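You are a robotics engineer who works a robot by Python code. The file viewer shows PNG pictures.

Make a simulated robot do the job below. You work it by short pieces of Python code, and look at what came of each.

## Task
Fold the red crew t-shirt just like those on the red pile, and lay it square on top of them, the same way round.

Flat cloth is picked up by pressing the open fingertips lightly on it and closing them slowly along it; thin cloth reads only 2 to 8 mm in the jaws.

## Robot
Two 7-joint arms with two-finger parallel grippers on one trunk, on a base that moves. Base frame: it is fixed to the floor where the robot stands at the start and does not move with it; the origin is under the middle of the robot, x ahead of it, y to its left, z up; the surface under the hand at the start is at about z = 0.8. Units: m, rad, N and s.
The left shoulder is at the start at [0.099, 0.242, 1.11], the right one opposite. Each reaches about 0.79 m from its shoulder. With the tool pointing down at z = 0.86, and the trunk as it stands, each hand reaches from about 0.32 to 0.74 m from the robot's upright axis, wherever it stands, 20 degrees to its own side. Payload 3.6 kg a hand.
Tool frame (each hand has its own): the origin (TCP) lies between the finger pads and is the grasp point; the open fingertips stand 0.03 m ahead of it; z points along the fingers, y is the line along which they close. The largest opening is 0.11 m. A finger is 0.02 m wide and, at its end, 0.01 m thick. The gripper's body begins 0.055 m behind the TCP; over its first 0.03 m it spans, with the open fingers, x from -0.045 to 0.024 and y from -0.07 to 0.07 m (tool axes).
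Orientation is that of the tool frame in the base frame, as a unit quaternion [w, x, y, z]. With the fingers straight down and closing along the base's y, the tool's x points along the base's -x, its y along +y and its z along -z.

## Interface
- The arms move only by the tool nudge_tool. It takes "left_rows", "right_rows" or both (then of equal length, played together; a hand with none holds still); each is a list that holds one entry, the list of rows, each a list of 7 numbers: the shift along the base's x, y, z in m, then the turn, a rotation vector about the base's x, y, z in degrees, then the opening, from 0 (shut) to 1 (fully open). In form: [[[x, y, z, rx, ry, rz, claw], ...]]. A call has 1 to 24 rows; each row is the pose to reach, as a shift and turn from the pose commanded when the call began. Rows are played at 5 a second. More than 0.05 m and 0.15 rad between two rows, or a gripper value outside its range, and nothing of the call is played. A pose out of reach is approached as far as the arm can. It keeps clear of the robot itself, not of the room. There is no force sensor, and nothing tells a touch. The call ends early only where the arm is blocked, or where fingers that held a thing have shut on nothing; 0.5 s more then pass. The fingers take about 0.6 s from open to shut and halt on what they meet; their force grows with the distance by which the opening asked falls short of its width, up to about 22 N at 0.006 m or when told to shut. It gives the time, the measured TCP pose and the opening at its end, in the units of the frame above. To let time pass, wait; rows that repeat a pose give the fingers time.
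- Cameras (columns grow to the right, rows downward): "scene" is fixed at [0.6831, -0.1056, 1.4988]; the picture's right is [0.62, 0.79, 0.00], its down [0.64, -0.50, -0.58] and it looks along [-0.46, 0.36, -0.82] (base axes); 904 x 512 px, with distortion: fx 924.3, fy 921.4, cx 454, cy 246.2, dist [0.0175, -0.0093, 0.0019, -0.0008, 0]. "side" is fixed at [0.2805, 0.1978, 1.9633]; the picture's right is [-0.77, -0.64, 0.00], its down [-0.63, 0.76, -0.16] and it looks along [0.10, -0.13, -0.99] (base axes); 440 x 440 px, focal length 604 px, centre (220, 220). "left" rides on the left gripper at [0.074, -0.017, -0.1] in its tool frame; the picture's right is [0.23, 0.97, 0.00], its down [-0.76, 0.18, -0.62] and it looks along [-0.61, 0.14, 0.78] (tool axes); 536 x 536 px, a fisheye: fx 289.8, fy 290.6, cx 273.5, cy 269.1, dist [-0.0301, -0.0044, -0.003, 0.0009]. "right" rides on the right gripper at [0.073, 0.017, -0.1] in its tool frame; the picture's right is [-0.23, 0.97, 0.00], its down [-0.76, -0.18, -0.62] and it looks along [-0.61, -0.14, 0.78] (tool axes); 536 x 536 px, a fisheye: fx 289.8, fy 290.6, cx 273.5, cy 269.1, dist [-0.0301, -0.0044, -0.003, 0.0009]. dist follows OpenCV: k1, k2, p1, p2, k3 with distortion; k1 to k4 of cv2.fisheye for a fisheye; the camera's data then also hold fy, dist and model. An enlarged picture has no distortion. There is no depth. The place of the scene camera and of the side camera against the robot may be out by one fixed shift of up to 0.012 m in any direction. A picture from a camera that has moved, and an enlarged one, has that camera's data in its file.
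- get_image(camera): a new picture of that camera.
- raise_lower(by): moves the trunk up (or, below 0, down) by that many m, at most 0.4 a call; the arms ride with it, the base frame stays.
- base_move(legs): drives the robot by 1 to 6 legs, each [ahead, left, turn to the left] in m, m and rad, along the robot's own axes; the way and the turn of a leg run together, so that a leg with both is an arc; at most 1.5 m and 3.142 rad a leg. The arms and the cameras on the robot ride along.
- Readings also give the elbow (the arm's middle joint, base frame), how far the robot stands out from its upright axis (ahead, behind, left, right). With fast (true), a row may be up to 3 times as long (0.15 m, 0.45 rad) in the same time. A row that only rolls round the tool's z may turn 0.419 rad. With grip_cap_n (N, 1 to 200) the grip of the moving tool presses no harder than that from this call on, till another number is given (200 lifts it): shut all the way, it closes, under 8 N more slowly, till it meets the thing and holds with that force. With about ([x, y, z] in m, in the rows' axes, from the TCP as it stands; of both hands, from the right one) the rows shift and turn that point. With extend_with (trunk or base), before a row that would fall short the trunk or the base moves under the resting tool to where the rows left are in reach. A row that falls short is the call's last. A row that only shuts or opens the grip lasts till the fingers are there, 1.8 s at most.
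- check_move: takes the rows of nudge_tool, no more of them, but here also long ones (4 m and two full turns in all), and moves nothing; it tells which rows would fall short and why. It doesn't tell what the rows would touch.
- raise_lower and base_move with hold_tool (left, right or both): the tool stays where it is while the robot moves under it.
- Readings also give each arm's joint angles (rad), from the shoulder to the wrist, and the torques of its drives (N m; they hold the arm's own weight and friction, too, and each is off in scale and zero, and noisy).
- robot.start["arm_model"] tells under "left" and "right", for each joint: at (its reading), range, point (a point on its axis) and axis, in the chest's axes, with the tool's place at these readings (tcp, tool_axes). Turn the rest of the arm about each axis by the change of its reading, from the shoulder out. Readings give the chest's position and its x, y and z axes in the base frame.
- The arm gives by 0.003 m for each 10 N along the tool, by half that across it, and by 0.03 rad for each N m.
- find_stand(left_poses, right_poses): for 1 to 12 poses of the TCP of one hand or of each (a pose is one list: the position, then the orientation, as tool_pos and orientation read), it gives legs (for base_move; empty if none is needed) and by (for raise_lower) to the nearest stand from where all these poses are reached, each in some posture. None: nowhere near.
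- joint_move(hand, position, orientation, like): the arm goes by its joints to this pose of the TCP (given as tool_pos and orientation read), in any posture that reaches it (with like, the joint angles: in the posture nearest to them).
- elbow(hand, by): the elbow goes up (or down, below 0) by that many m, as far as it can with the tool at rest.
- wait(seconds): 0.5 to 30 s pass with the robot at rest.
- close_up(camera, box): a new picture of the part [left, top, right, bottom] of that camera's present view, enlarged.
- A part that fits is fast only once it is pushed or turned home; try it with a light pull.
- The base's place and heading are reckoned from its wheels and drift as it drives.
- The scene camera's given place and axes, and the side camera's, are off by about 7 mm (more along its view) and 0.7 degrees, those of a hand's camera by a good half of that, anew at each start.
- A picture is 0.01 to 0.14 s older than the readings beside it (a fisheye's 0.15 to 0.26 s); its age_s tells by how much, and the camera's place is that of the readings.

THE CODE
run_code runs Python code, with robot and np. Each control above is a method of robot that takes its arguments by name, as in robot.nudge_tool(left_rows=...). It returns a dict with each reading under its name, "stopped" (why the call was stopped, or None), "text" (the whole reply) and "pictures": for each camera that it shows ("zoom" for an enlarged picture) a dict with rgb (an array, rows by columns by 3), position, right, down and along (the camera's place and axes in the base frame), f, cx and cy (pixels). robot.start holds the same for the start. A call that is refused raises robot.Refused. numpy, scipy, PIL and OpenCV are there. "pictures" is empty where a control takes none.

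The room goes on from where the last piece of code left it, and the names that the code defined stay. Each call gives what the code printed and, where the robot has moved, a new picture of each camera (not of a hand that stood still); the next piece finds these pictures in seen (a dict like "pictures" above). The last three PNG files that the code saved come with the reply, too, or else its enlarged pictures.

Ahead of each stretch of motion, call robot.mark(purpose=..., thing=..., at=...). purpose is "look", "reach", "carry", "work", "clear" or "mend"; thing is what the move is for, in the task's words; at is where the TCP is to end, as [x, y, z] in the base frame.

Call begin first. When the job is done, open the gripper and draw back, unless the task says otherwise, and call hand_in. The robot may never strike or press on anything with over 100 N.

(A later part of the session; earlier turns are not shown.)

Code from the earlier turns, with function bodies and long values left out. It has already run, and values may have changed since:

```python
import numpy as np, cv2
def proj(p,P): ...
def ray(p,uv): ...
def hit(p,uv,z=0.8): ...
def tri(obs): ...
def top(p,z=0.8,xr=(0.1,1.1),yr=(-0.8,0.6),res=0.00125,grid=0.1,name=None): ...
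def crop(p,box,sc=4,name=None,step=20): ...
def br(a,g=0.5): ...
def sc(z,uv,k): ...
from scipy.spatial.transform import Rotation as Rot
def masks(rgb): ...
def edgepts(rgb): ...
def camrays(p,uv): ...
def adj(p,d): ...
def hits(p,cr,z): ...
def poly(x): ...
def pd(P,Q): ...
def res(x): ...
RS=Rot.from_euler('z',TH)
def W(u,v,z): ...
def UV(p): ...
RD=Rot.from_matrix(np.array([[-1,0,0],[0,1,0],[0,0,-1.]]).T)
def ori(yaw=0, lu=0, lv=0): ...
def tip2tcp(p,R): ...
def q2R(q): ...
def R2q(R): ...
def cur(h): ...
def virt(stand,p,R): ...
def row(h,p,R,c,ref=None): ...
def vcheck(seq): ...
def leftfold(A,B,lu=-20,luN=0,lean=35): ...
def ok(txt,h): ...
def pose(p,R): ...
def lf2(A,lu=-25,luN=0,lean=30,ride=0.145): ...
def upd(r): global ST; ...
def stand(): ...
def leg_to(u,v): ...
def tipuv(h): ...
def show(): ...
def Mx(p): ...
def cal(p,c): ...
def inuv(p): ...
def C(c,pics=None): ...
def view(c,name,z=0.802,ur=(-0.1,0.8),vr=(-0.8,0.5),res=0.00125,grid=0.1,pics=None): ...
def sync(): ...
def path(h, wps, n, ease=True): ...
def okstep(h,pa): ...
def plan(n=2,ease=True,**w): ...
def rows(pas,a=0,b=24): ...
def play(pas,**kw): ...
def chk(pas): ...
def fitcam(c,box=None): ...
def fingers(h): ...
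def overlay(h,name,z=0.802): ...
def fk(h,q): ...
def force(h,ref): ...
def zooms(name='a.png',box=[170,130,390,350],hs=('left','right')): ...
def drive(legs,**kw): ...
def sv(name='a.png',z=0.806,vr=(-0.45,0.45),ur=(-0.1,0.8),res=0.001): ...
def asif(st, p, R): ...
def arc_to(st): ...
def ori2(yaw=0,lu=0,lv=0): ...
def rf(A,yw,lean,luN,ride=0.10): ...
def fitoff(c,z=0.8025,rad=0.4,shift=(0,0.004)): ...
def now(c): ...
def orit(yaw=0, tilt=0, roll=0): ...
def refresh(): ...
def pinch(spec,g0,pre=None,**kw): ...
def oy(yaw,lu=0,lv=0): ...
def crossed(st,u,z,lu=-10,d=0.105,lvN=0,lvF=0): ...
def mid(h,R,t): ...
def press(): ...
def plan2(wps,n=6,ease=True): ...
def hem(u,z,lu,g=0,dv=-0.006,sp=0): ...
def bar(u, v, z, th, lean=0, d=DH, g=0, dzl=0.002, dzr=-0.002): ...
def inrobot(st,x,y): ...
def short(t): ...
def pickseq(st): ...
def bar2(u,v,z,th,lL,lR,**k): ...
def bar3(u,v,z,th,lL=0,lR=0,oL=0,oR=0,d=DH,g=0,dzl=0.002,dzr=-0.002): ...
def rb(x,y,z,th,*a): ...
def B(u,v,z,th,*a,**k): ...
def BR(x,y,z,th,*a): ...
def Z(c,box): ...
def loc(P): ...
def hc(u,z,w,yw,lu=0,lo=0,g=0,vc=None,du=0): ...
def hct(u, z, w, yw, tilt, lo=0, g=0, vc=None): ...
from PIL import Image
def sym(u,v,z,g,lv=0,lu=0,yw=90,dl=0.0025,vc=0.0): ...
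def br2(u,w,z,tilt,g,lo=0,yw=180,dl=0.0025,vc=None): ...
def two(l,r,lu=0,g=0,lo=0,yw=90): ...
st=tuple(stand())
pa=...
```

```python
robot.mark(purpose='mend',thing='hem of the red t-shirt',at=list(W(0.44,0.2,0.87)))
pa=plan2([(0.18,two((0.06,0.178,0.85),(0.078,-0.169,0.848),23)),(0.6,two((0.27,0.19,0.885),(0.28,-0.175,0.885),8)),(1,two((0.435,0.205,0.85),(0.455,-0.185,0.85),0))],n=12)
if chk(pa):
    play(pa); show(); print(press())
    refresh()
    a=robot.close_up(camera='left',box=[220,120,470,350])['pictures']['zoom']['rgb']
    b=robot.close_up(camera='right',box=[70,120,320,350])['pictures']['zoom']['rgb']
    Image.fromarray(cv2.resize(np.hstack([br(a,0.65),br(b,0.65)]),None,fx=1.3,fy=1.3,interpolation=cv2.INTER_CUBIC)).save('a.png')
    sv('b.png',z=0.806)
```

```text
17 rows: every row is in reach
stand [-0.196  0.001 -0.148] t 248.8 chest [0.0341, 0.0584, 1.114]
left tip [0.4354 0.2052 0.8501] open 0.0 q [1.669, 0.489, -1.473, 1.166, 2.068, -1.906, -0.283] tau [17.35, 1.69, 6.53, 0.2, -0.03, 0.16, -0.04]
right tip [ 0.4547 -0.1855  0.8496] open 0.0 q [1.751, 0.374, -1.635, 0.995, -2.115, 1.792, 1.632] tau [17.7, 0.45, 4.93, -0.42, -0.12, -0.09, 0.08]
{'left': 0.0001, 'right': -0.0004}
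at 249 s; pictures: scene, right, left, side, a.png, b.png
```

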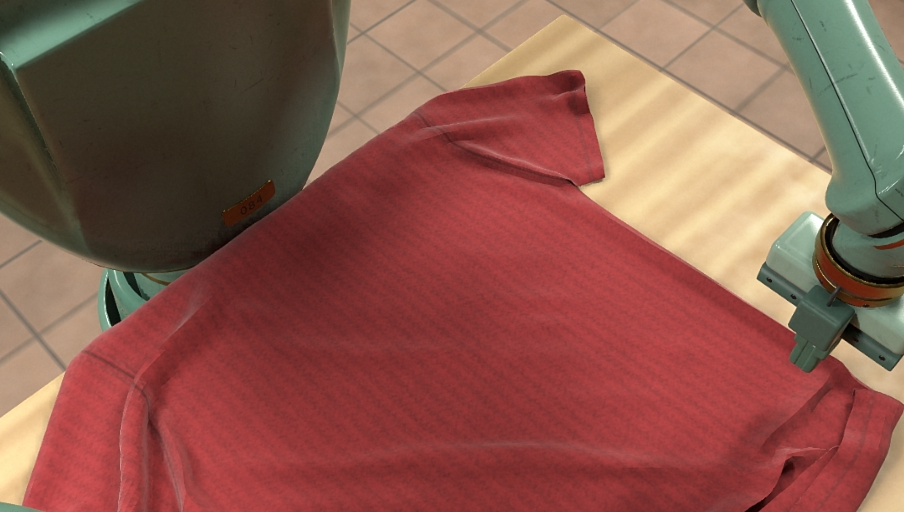

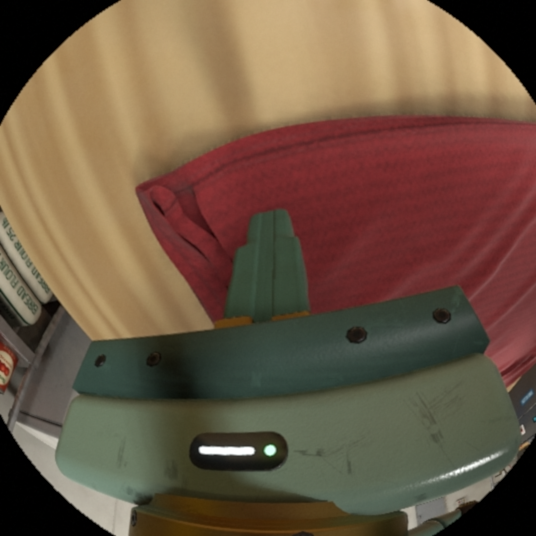

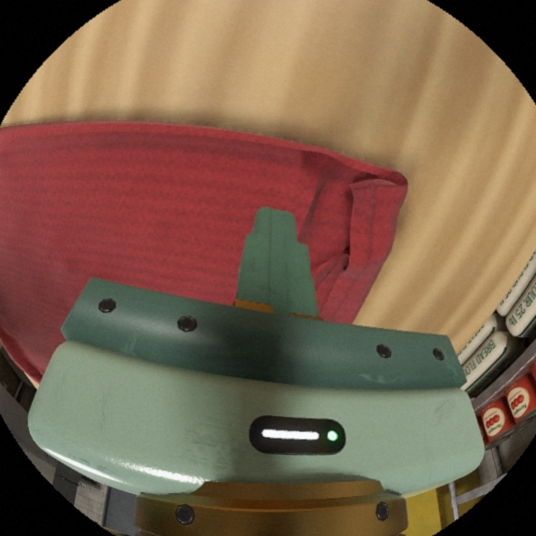

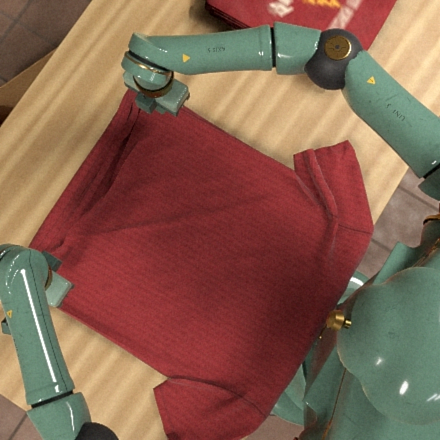

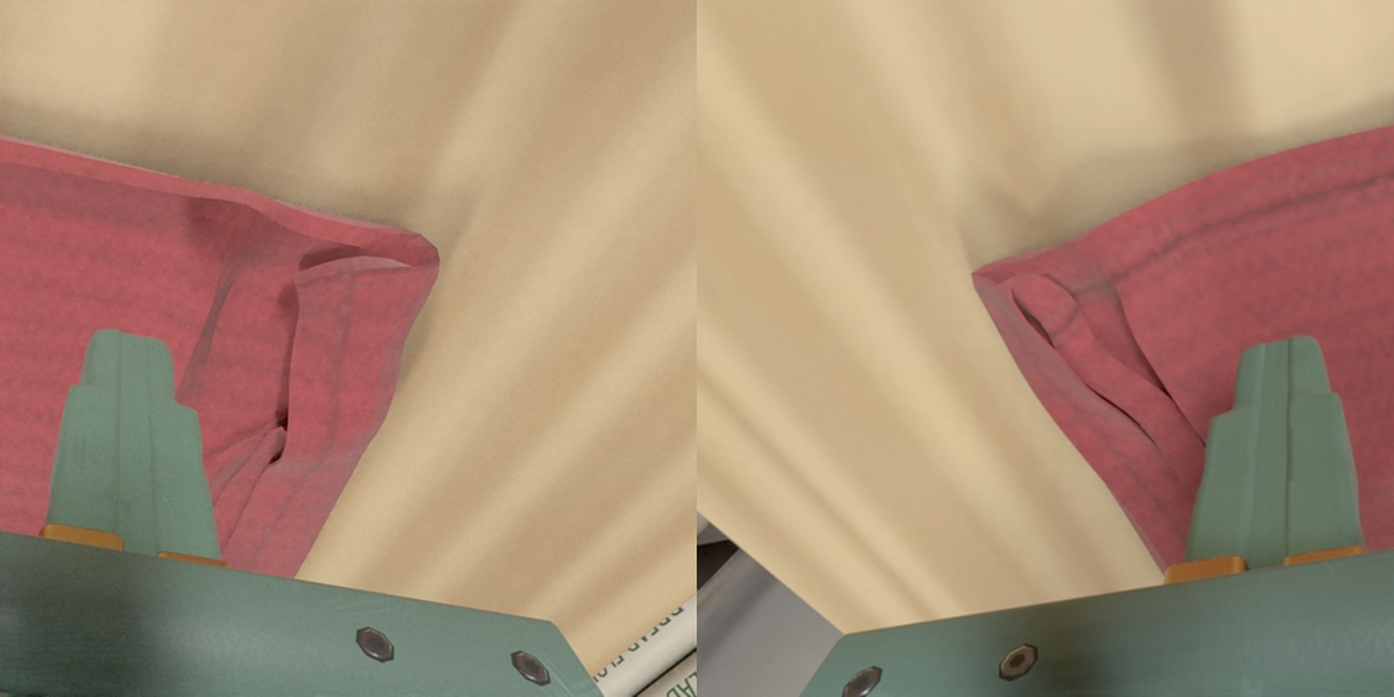

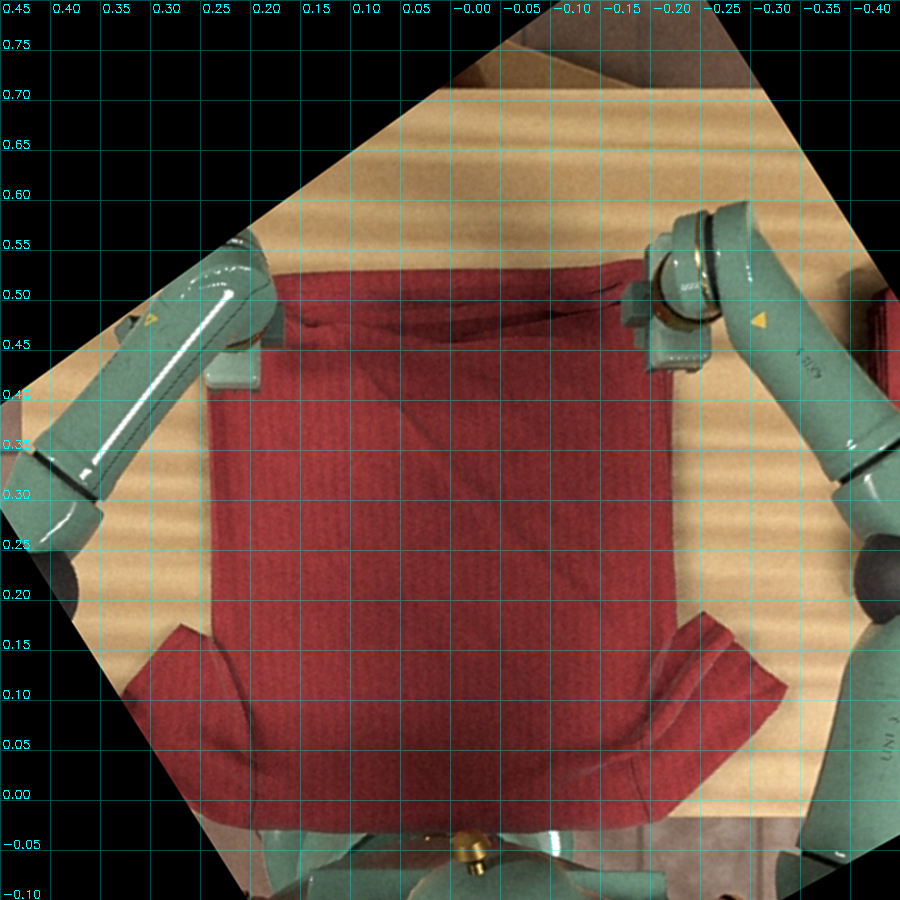

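```python
def spread(N,g,a=3.5):
    out={}
    for h,n in N.items():
        s=1 if h=='left' else -1
        c=np.array(n)+(g/2+0.005)*np.array([np.cos(np.radians(a)),0,np.sin(np.radians(a))])
        out[h]=(tuple(c),oy(-90*s,-a),g)
    return out
N={'left':(0.438,0.205,0.8045),'right':(0.465,-0.19,0.801)}
print(short(vcheck([(tuple(stand()),spread(N,g)) for g in (0.02,0.08,0.11)])['text']))
pa=plan2([(1,spread(N,0.015))],n=4)
play(pa); show(); print(press())
```

```text
right hand would fall short: row 3 (row 3: the arm is stretched
stand [-0.196  0.001 -0.148] t 250.3 chest [0.0325, 0.0584, 1.1144]
left tip [0.4497 0.2051 0.8088] open 0.0149 q [1.58, 0.468, -1.452, 1.119, 1.897, -1.756, -0.377] tau [14.12, 0.66, 4.29, -0.39, 0.01, 0.15, -0.08]
right tip [ 0.4765 -0.1898  0.8038] open 0.0144 q [1.656, 0.318, -1.613, 0.859, -2.136, 1.642, 1.625] tau [15.26, 0.59, 3.04, -0.21, -0.07, 0.02, 0.05]
{'left': 0.0035, 'right': 0.0021}
at 250 s; pictures: scene, right, left, side
```

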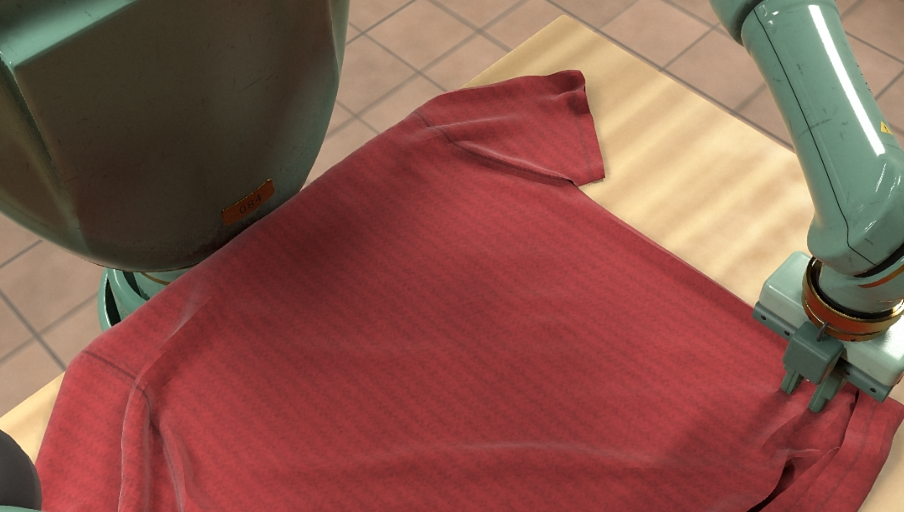

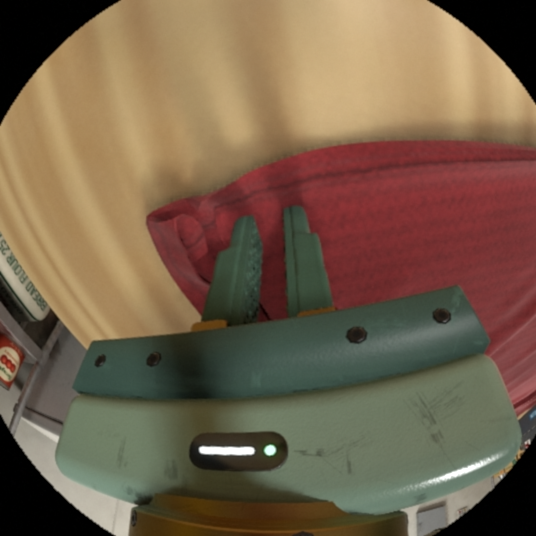

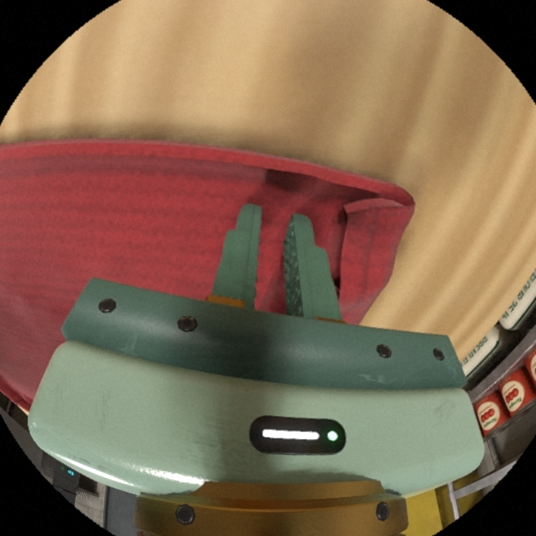

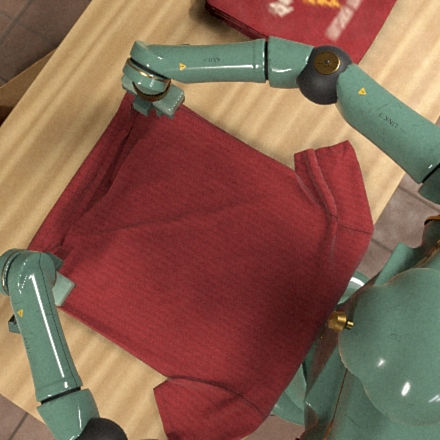

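```python
robot.mark(purpose='mend',thing='hem of the red t-shirt',at=list(W(0.5,0.205,0.84)))
def mk(gs,As):
    pas={'left':[],'right':[]}
    for g,a in zip(gs,As):
        d=spread(N,g,a)
        for h in pas: pas[h].append((tip2tcp(W(*d[h][0]),d[h][1]),d[h][1],g/0.11))
    return pas
for gmax,a1 in ((0.11,3.5),(0.11,5),(0.10,4),(0.092,4)):
    gs=np.linspace(0.015,gmax,12)[1:]; pa=mk(gs,np.linspace(3.5,a1,11))
    if chk(pa): break
print(gmax,a1)
play(pa); show(); print(press())
refresh()
a=robot.close_up(camera='left',box=[220,120,470,350])['pictures']['zoom']['rgb']
b=robot.close_up(camera='right',box=[70,120,320,350])['pictures']['zoom']['rgb']
Image.fromarray(cv2.resize(np.hstack([br(a,0.65),br(b,0.65)]),None,fx=1.3,fy=1.3,interpolation=cv2.INTER_CUBIC)).save('a.png')
sv('b.png',z=0.806)
```

```text
11 rows: right hand would fall short: row 9, 10, 11 (row 9: the arm is stretched; short by 0.003 m and 0.0 rad; the last pose is in reach with the trunk moved by -0.15 m; with extend_with the robot looks for a place from which the rows are in reach)
11 rows: right hand would fall short: row 11 (row 11: the arm is stretched; short by 0.007 m and 0.0 rad; the last pose is in reach with the trunk moved by -0.1 m; with extend_with the robot looks for a place from which the rows are in reach)
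11 rows: right hand would fall short: row 11 (row 11: the arm is stretched; short by 0.005 m and 0.0 rad; the last pose is in reach with the trunk moved by -0.1 m; with extend_with the robot looks for a place from which the rows are in reach)
11 rows: every row is in reach
0.092 4
right off by [-0.0041 -0.0003  0.0026]
stand [-0.196  0.001 -0.148] t 253.0 chest [0.0332, 0.0585, 1.1129]
left tip [0.4865 0.2049 0.8114] open 0.0921 q [1.599, 0.319, -1.414, 0.805, 1.887, -1.756, -0.553] tau [15.96, 1.46, 3.97, 0.47, -0.24, 0.5, -0.09]
right tip [ 0.5115 -0.1899  0.8072] open 0.0922 q [1.656, -0.038, -1.573, 0.106, -2.094, 1.644, 1.222] tau [15.21, -0.71, -0.17, -0.52, -0.03, -0.41, 0.06]
{'left': 0.0033, 'right': 0.0026}
at 253 s; pictures: scene, right, left, side, a.png, b.png
```

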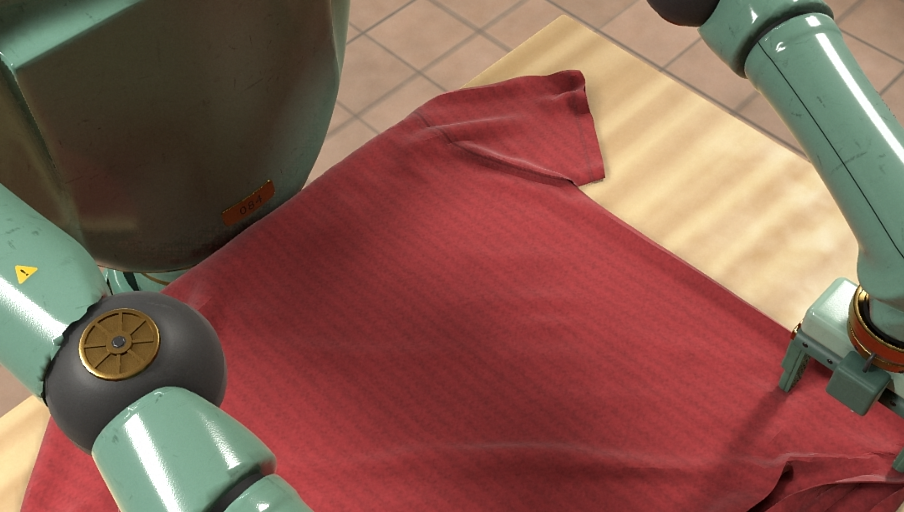

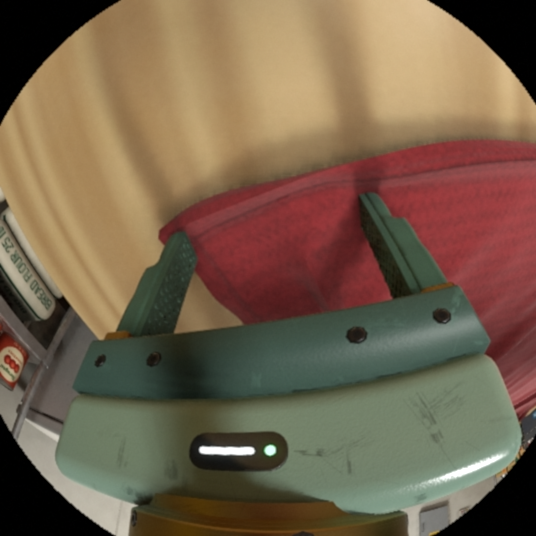

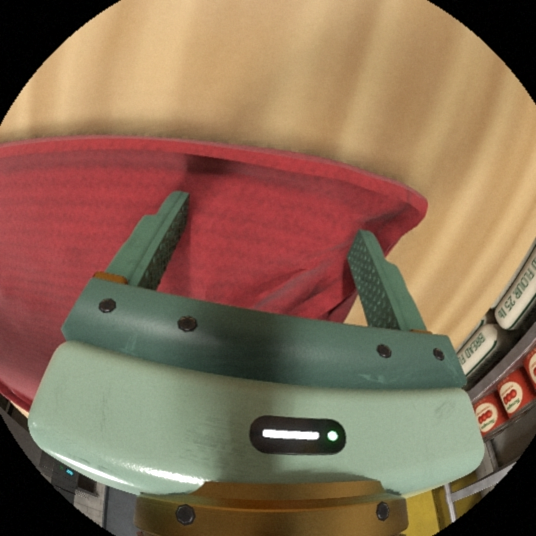

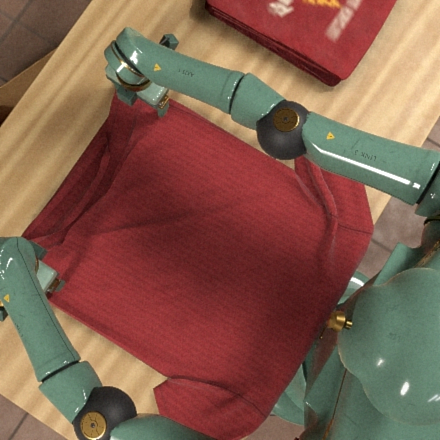

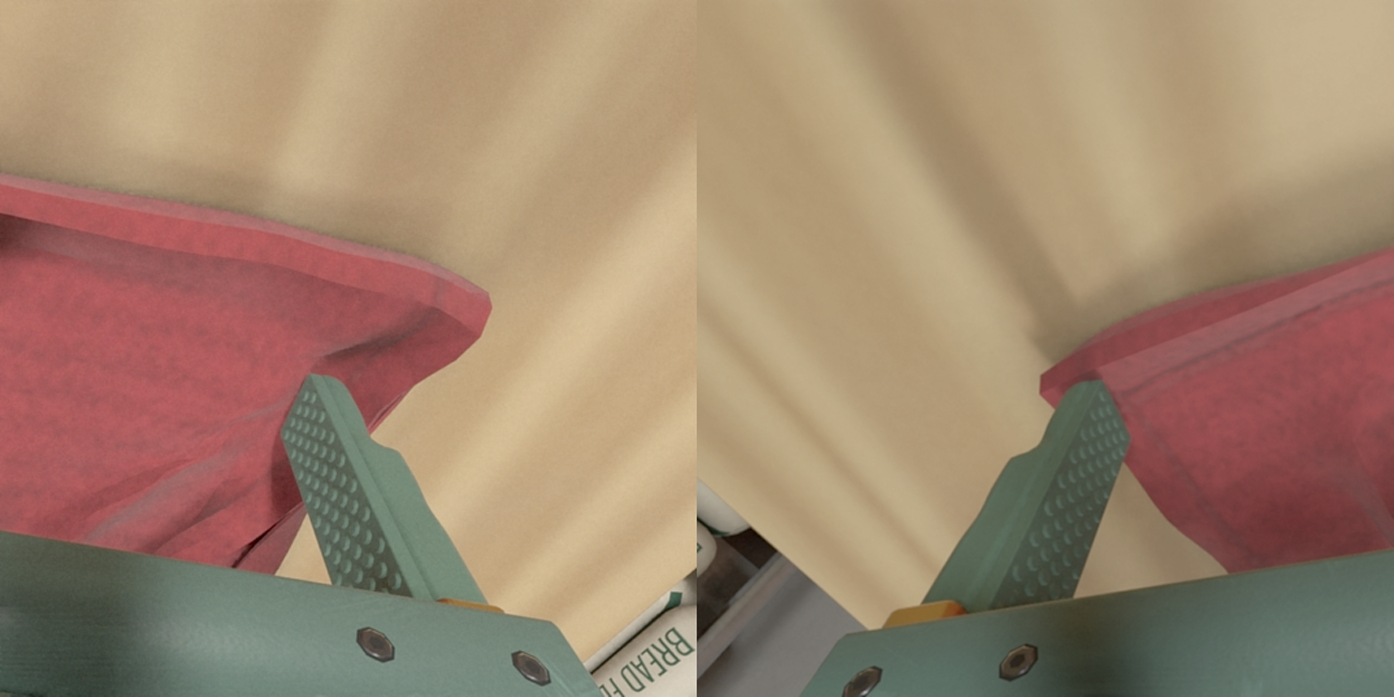

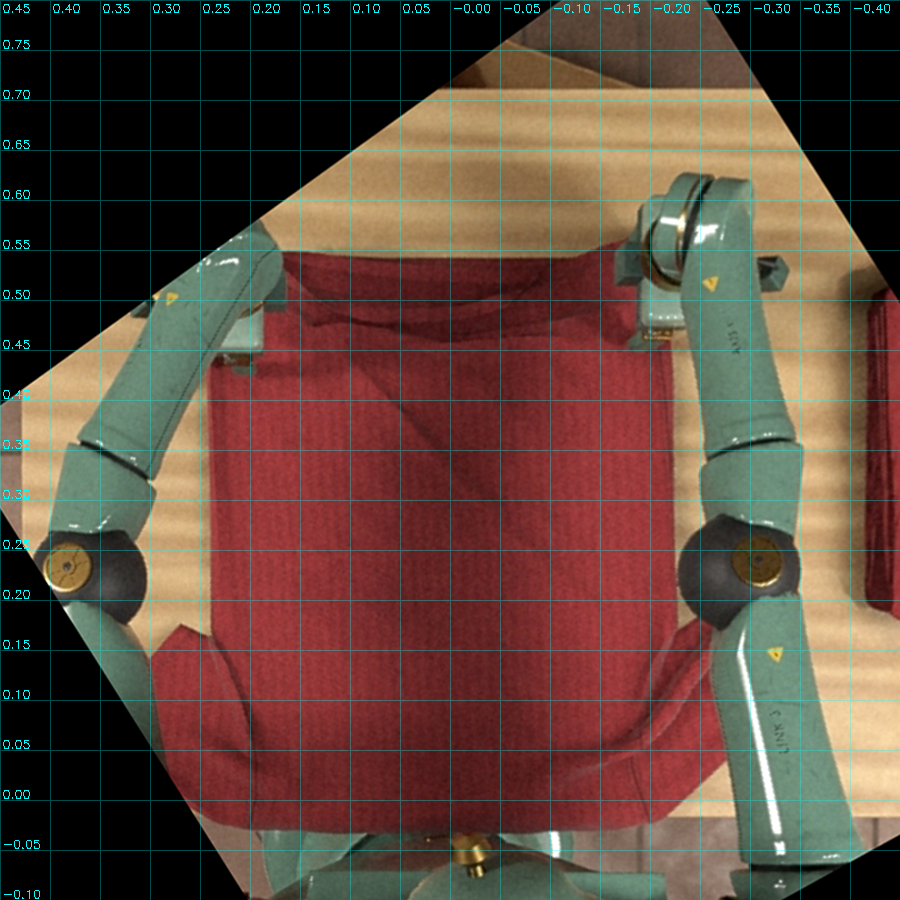

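```python
robot.mark(purpose='mend',thing='middle of the hem of the red t-shirt',at=list(W(0.49,0.095,0.84)))
N0=dict(N)
N={'left':(0.437,0.1,0.8052),'right':(0.43,-0.06,0.8012)}
def up(d,dz,du=0): return {h:((d[h][0][0]+du,d[h][0][1],d[h][0][2]+dz),)+d[h][1:] for h in d}
pa=plan2([(0.25,up(spread(N0,0.092,4),0.03,-0.008)),(0.75,up(spread(N,0.02),0.035)),(1,spread(N,0.015))],n=8)
seq=[(tuple(stand()),spread(N,g,a)) for g,a in ((0.02,3.5),(0.08,4),(0.1,4.5),(0.11,5))]
t=vcheck(seq)['text']; print(short(t))
if chk(pa):
    play(pa); show(); print(press())
    sv('b.png',z=0.806,vr=(-0.3,0.3),ur=(0.3,0.7),res=0.0007)
```

```text
every row is in reach
12 rows: every row is in reach
stand [-0.196  0.001 -0.148] t 256.4 chest [0.0329, 0.0583, 1.114]
left tip [0.4488 0.1    0.809 ] open 0.0145 q [1.587, 0.216, -1.457, 0.997, 1.873, -1.782, -0.239] tau [15.08, 0.26, 4.38, 0.43, 0.16, 0.14, -0.05]
right tip [ 0.4414 -0.0595  0.8038] open 0.0149 q [1.662, 0.115, -1.641, 0.935, -2.173, 1.66, 1.908] tau [14.95, -0.84, 3.44, -0.55, 0.05, 0.03, 0.06]
{'left': 0.003, 'right': 0.0018}
at 257 s; pictures: scene, right, left, side, b.png
```

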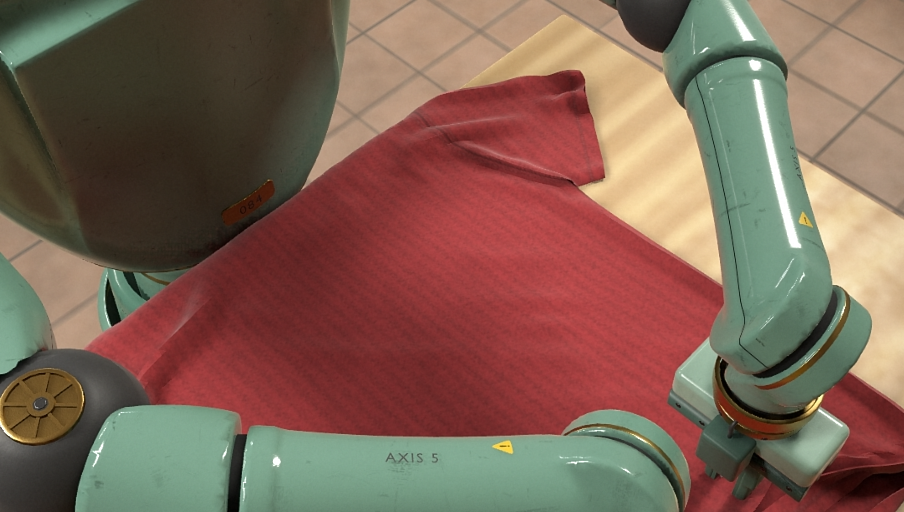

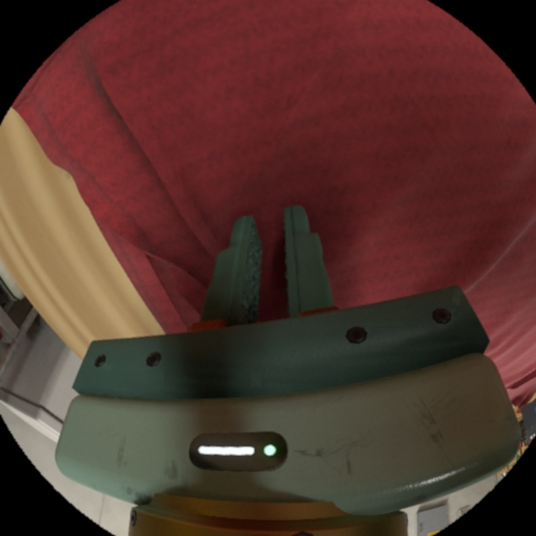

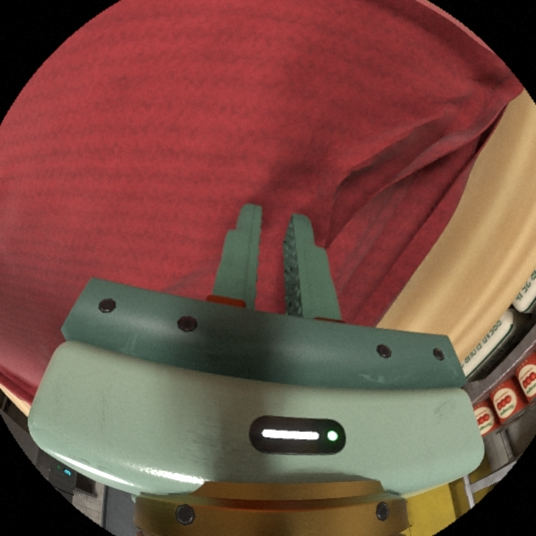

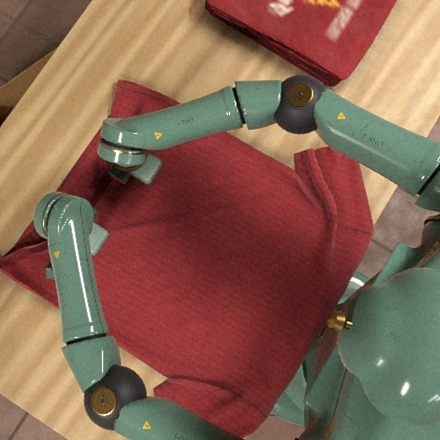

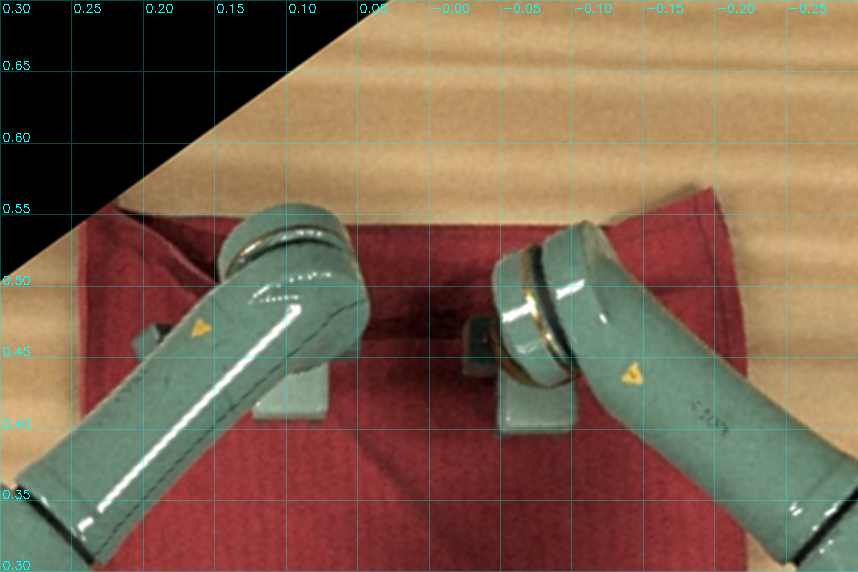

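```python
gs=np.linspace(0.015,0.11,12)[1:]; pa=mk(gs,np.linspace(3.5,4.5,11))
if chk(pa):
    play(pa); show(); print(press())
refresh()
a=robot.close_up(camera='left',box=[220,60,520,350])['pictures']['zoom']['rgb']
b=robot.close_up(camera='right',box=[20,60,320,350])['pictures']['zoom']['rgb']
Image.fromarray(cv2.resize(np.hstack([br(a,0.65),br(b,0.65)]),None,fx=1.3,fy=1.3,interpolation=cv2.INTER_CUBIC)).save('a.png')
sv('b.png',z=0.806)
```

```text
11 rows: every row is in reach
stand [-0.196  0.001 -0.148] t 259.2 chest [0.0326, 0.0582, 1.1139]
left tip [0.494  0.1002 0.8125] open 0.11 q [1.618, -0.012, -1.393, 0.471, 1.834, -1.726, -0.564] tau [16.79, 0.65, 2.38, 0.68, -0.37, 0.46, -0.07]
right tip [ 0.4866 -0.0601  0.808 ] open 0.11 q [1.656, -0.169, -1.623, 0.29, -2.101, 1.641, 1.548] tau [16.45, -0.84, 0.31, -0.38, -0.37, -0.47, 0.09]
{'left': 0.0026, 'right': 0.0021}
at 259 s; pictures: scene, right, left, side, a.png, b.png
```

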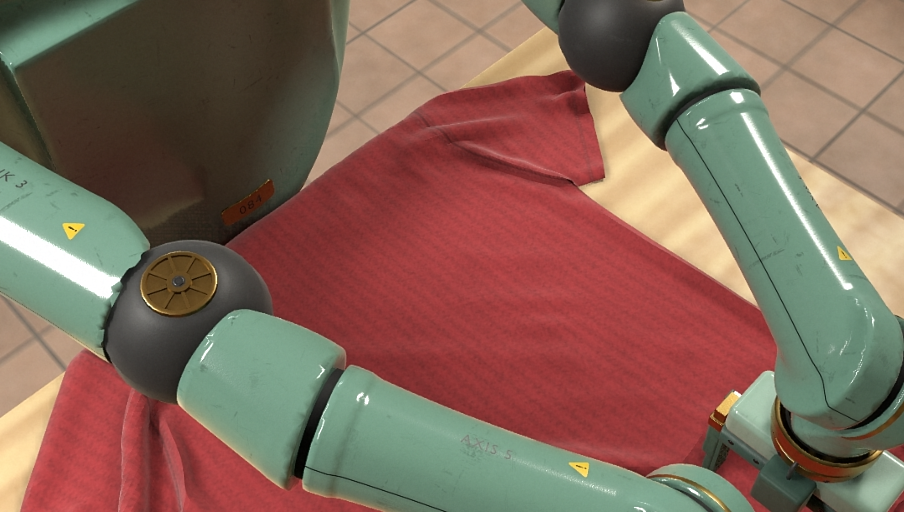

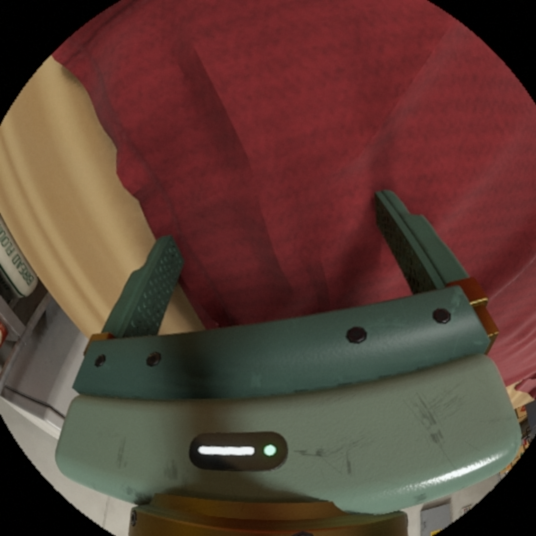

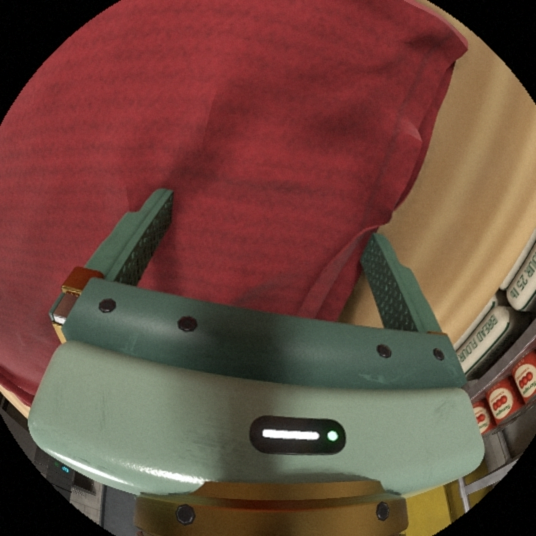

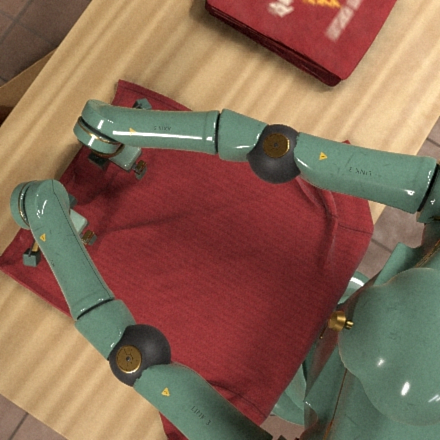

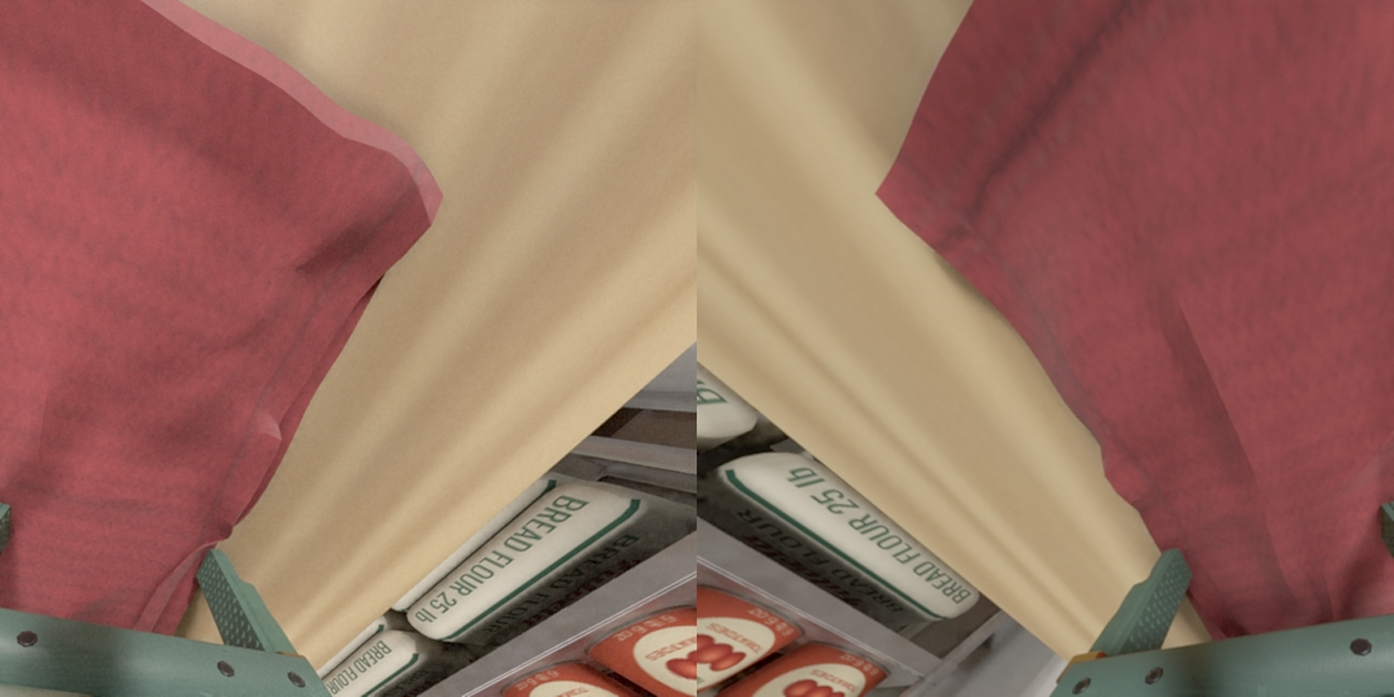

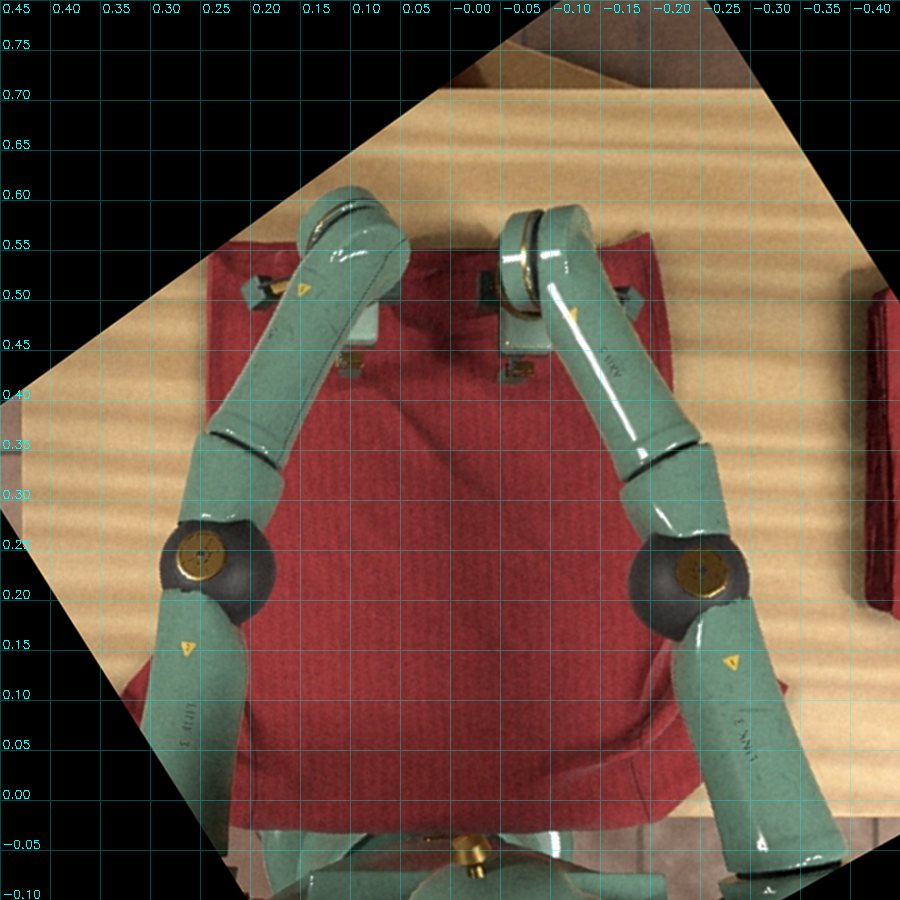

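```python
robot.mark(purpose='reach',thing='hem corners of the red t-shirt',at=list(W(0.50,0.225,0.875)))
pa=plan2([(0.22,up(spread(N,0.11,4.5),0.035,-0.012)),(0.6,br2(0.49,0.16,0.865,18,0.07,yw=135)),(1,br2(0.52,0.215,0.855,28,0.045))],n=10)
if chk(pa):
    play(pa); show(); print(press())
    refresh()
    a=robot.close_up(camera='left',box=[150,60,450,350])['pictures']['zoom']['rgb']
    b=robot.close_up(camera='right',box=[90,60,390,350])['pictures']['zoom']['rgb']
    Image.fromarray(cv2.resize(np.hstack([br(a,0.65),br(b,0.65)]),None,fx=1.3,fy=1.3,interpolation=cv2.INTER_CUBIC)).save('a.png')
    sv('b.png',z=0.806)
```

```text
20 rows: every row is in reach
stand [-0.196  0.001 -0.148] t 264.1 chest [0.0339, 0.0584, 1.1137]
left tip [0.5197 0.225  0.8578] open 0.0453 q [1.545, 0.574, -1.332, 1.293, 1.445, -1.471, -1.974] tau [17.37, 1.17, 6.95, 0.88, -0.27, 0.2, -0.05]
right tip [ 0.5197 -0.2051  0.8548] open 0.0439 q [1.808, 0.524, -1.799, 1.278, -2.206, 1.203, 0.553] tau [17.42, -0.49, 5.29, -1.14, -0.43, -0.31, 0.1]
{'left': 0.0003, 'right': -0.0002}
at 264 s; pictures: scene, right, left, side, a.png, b.png
```

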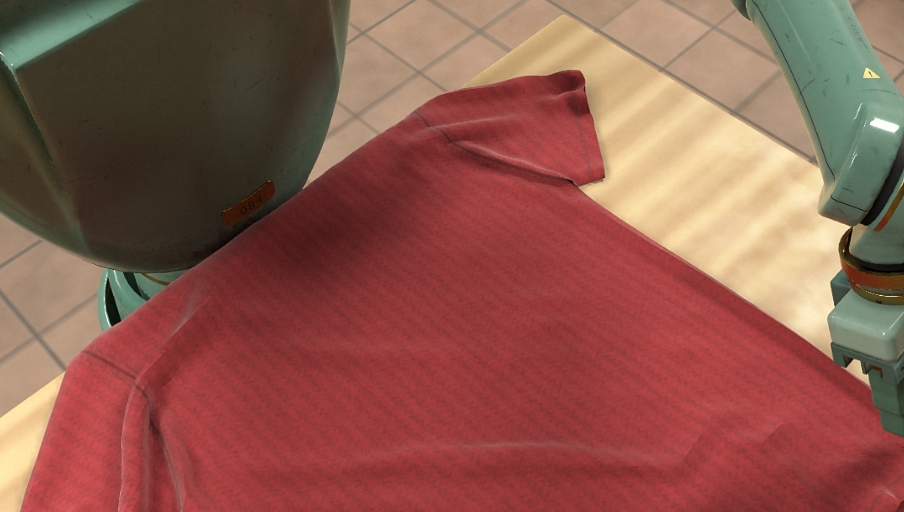

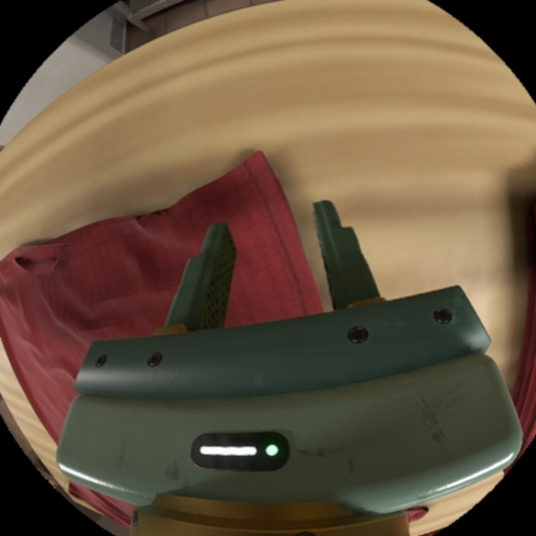

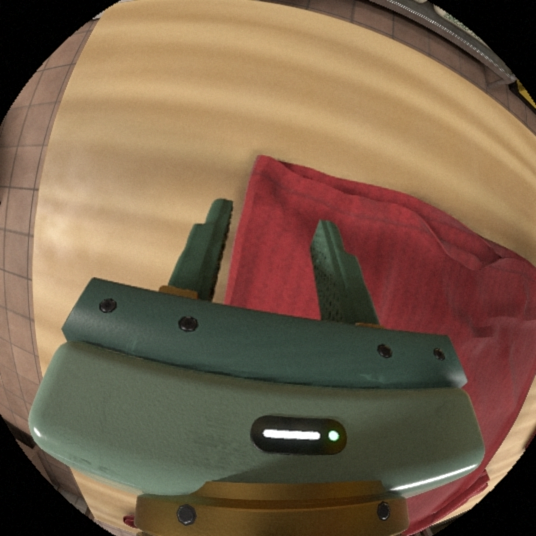

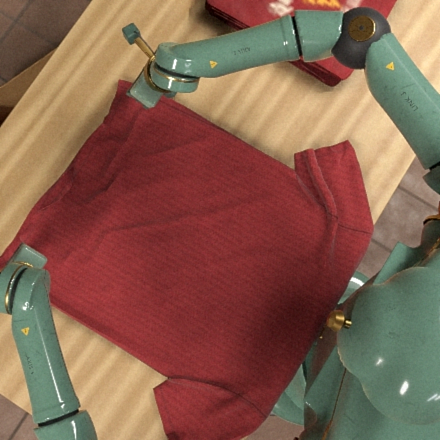

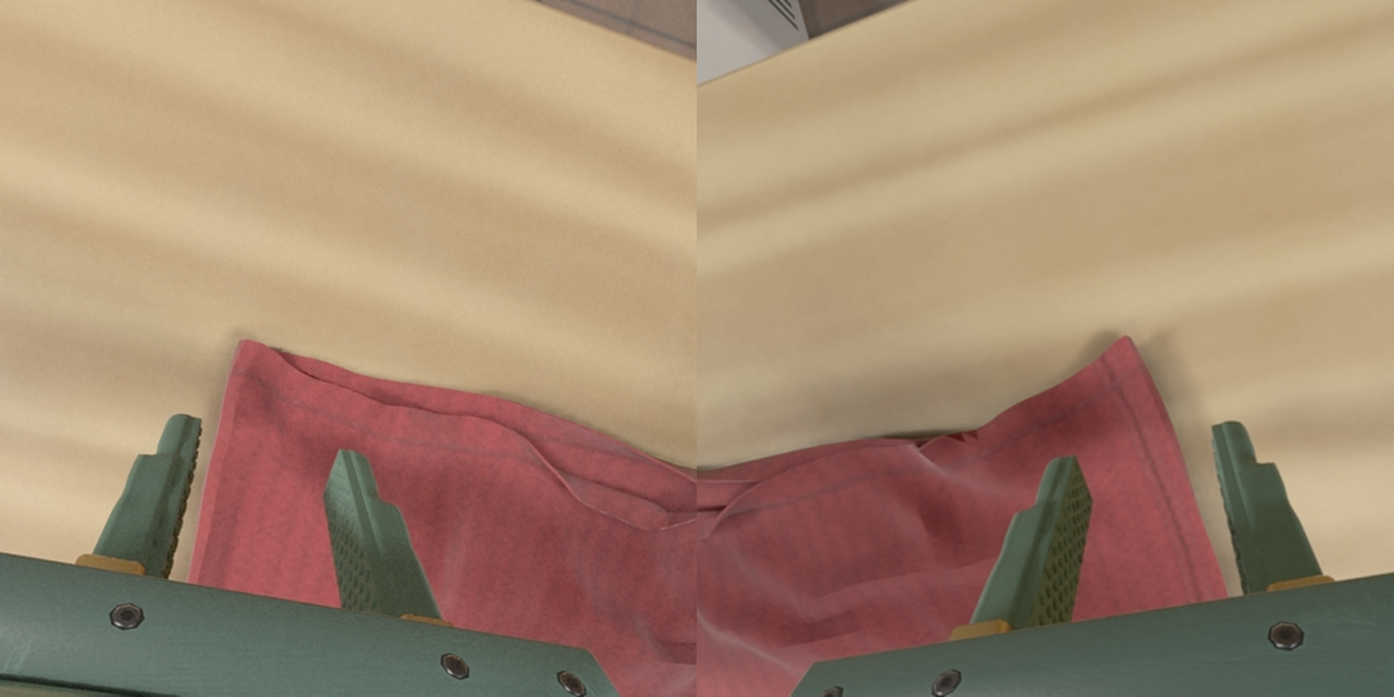

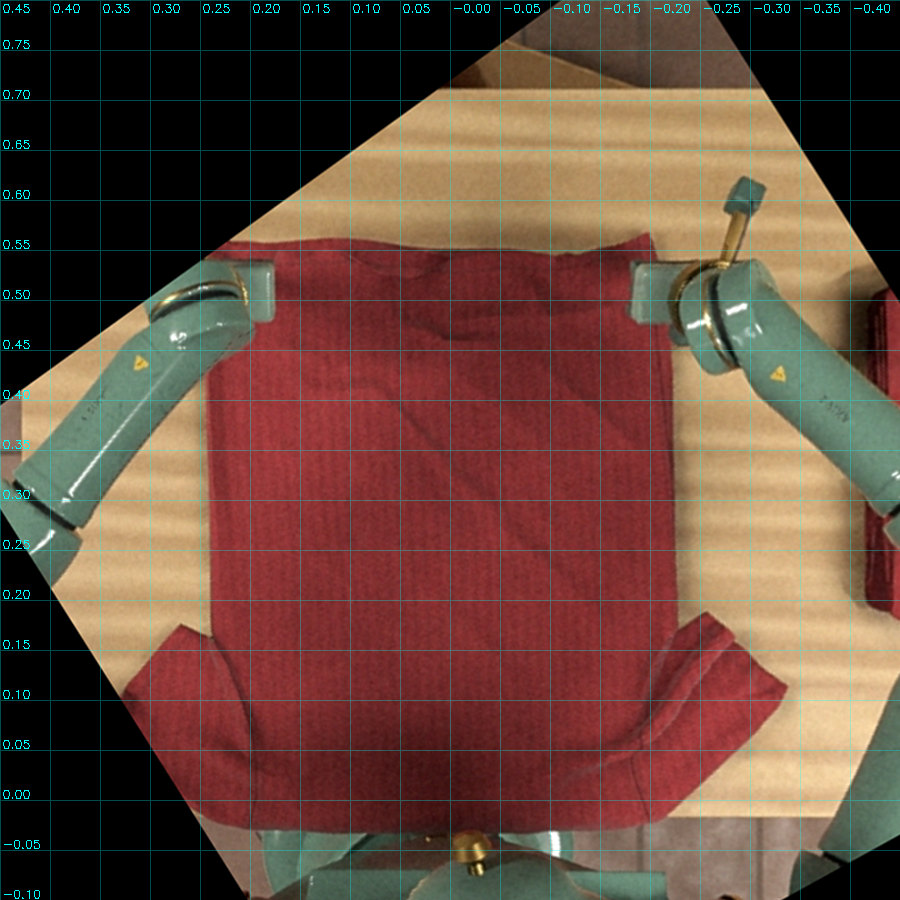

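```python
L=now('left'); Rr=now('right'); Sd=now('side')
print('L corner',hit(L,(258,156),0.812),hit(L,(240,215),0.812),hit(L,(226,300),0.812))
print('R corner',hit(Rr,(262,151),0.815),hit(Rr,(290,205),0.815),hit(Rr,(323,305),0.815))
print(tri([(Rr,(262,151)),(Sd,(120,79))]))
a=overlay('left',None,0.81); b=overlay('right',None,0.81); Image.fromarray(np.hstack([a,b])).save('a.png')
def lean(h,tilt,lo=0,yw=180):
    s_=1 if h=='left' else -1
    return RS*Rot.from_euler('x',-s_*lo,degrees=True)*Rot.from_euler('y',-tilt,degrees=True)*Rot.from_euler('z',-s_*yw,degrees=True)*RD
st=tuple(stand())
for tl in (30,35,40):
  for h,s in (('left',1),('right',-1)):
    seq=[(st,{h:((0.54,0.01+s*0.22,0.81),lean(h,30))}),(st,{h:((0.585,0.01+s*0.23,0.815),lean(h,tl))}),(st,{h:((0.585,0.01+s*0.137,0.88),lean(h,tl,-5))}),(st,{h:((0.585,0.01+s*0.05,0.82),lean(h,tl,-15))}),(st,{h:((0.585,0.01+s*0.0,0.82),lean(h,tl,-10))}),(st,{h:((0.585,0.01-s*0.03,0.82),lean(h,tl,0))})]
    print(tl,short(vcheck(seq)['text']))
```

```text
L corner [0.55930014 0.23739999 0.812     ] [0.51781251 0.24074844 0.812     ] [0.45868881 0.2393243  0.812     ]
R corner [ 0.56979513 -0.20484538  0.815     ] [ 0.53037154 -0.21569591  0.815     ] [ 0.4603367  -0.22538019  0.815     ]
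(array([ 0.57335307, -0.20325117,  0.79150772]), [np.float64(0.0022354163694448255), np.float64(0.002235416369444876)])
30 left hand would fall short: row 4, 5, 6 (row 4: the arm is stretched
30 right hand would fall short: row 4, 5, 6 (row 4: the arm is stretched
35 left hand would fall short: row 4, 5, 6 (row 4: the arm is stretched
35 right hand would fall short: row 4, 5, 6 (row 4: the arm is stretched
40 left hand would fall short: row 5, 6 (row 5: the arm is stretched
40 right hand would fall short: row 4, 5, 6 (row 4: the arm is stretched
at 264 s; pictures: scene, side, a.png
```

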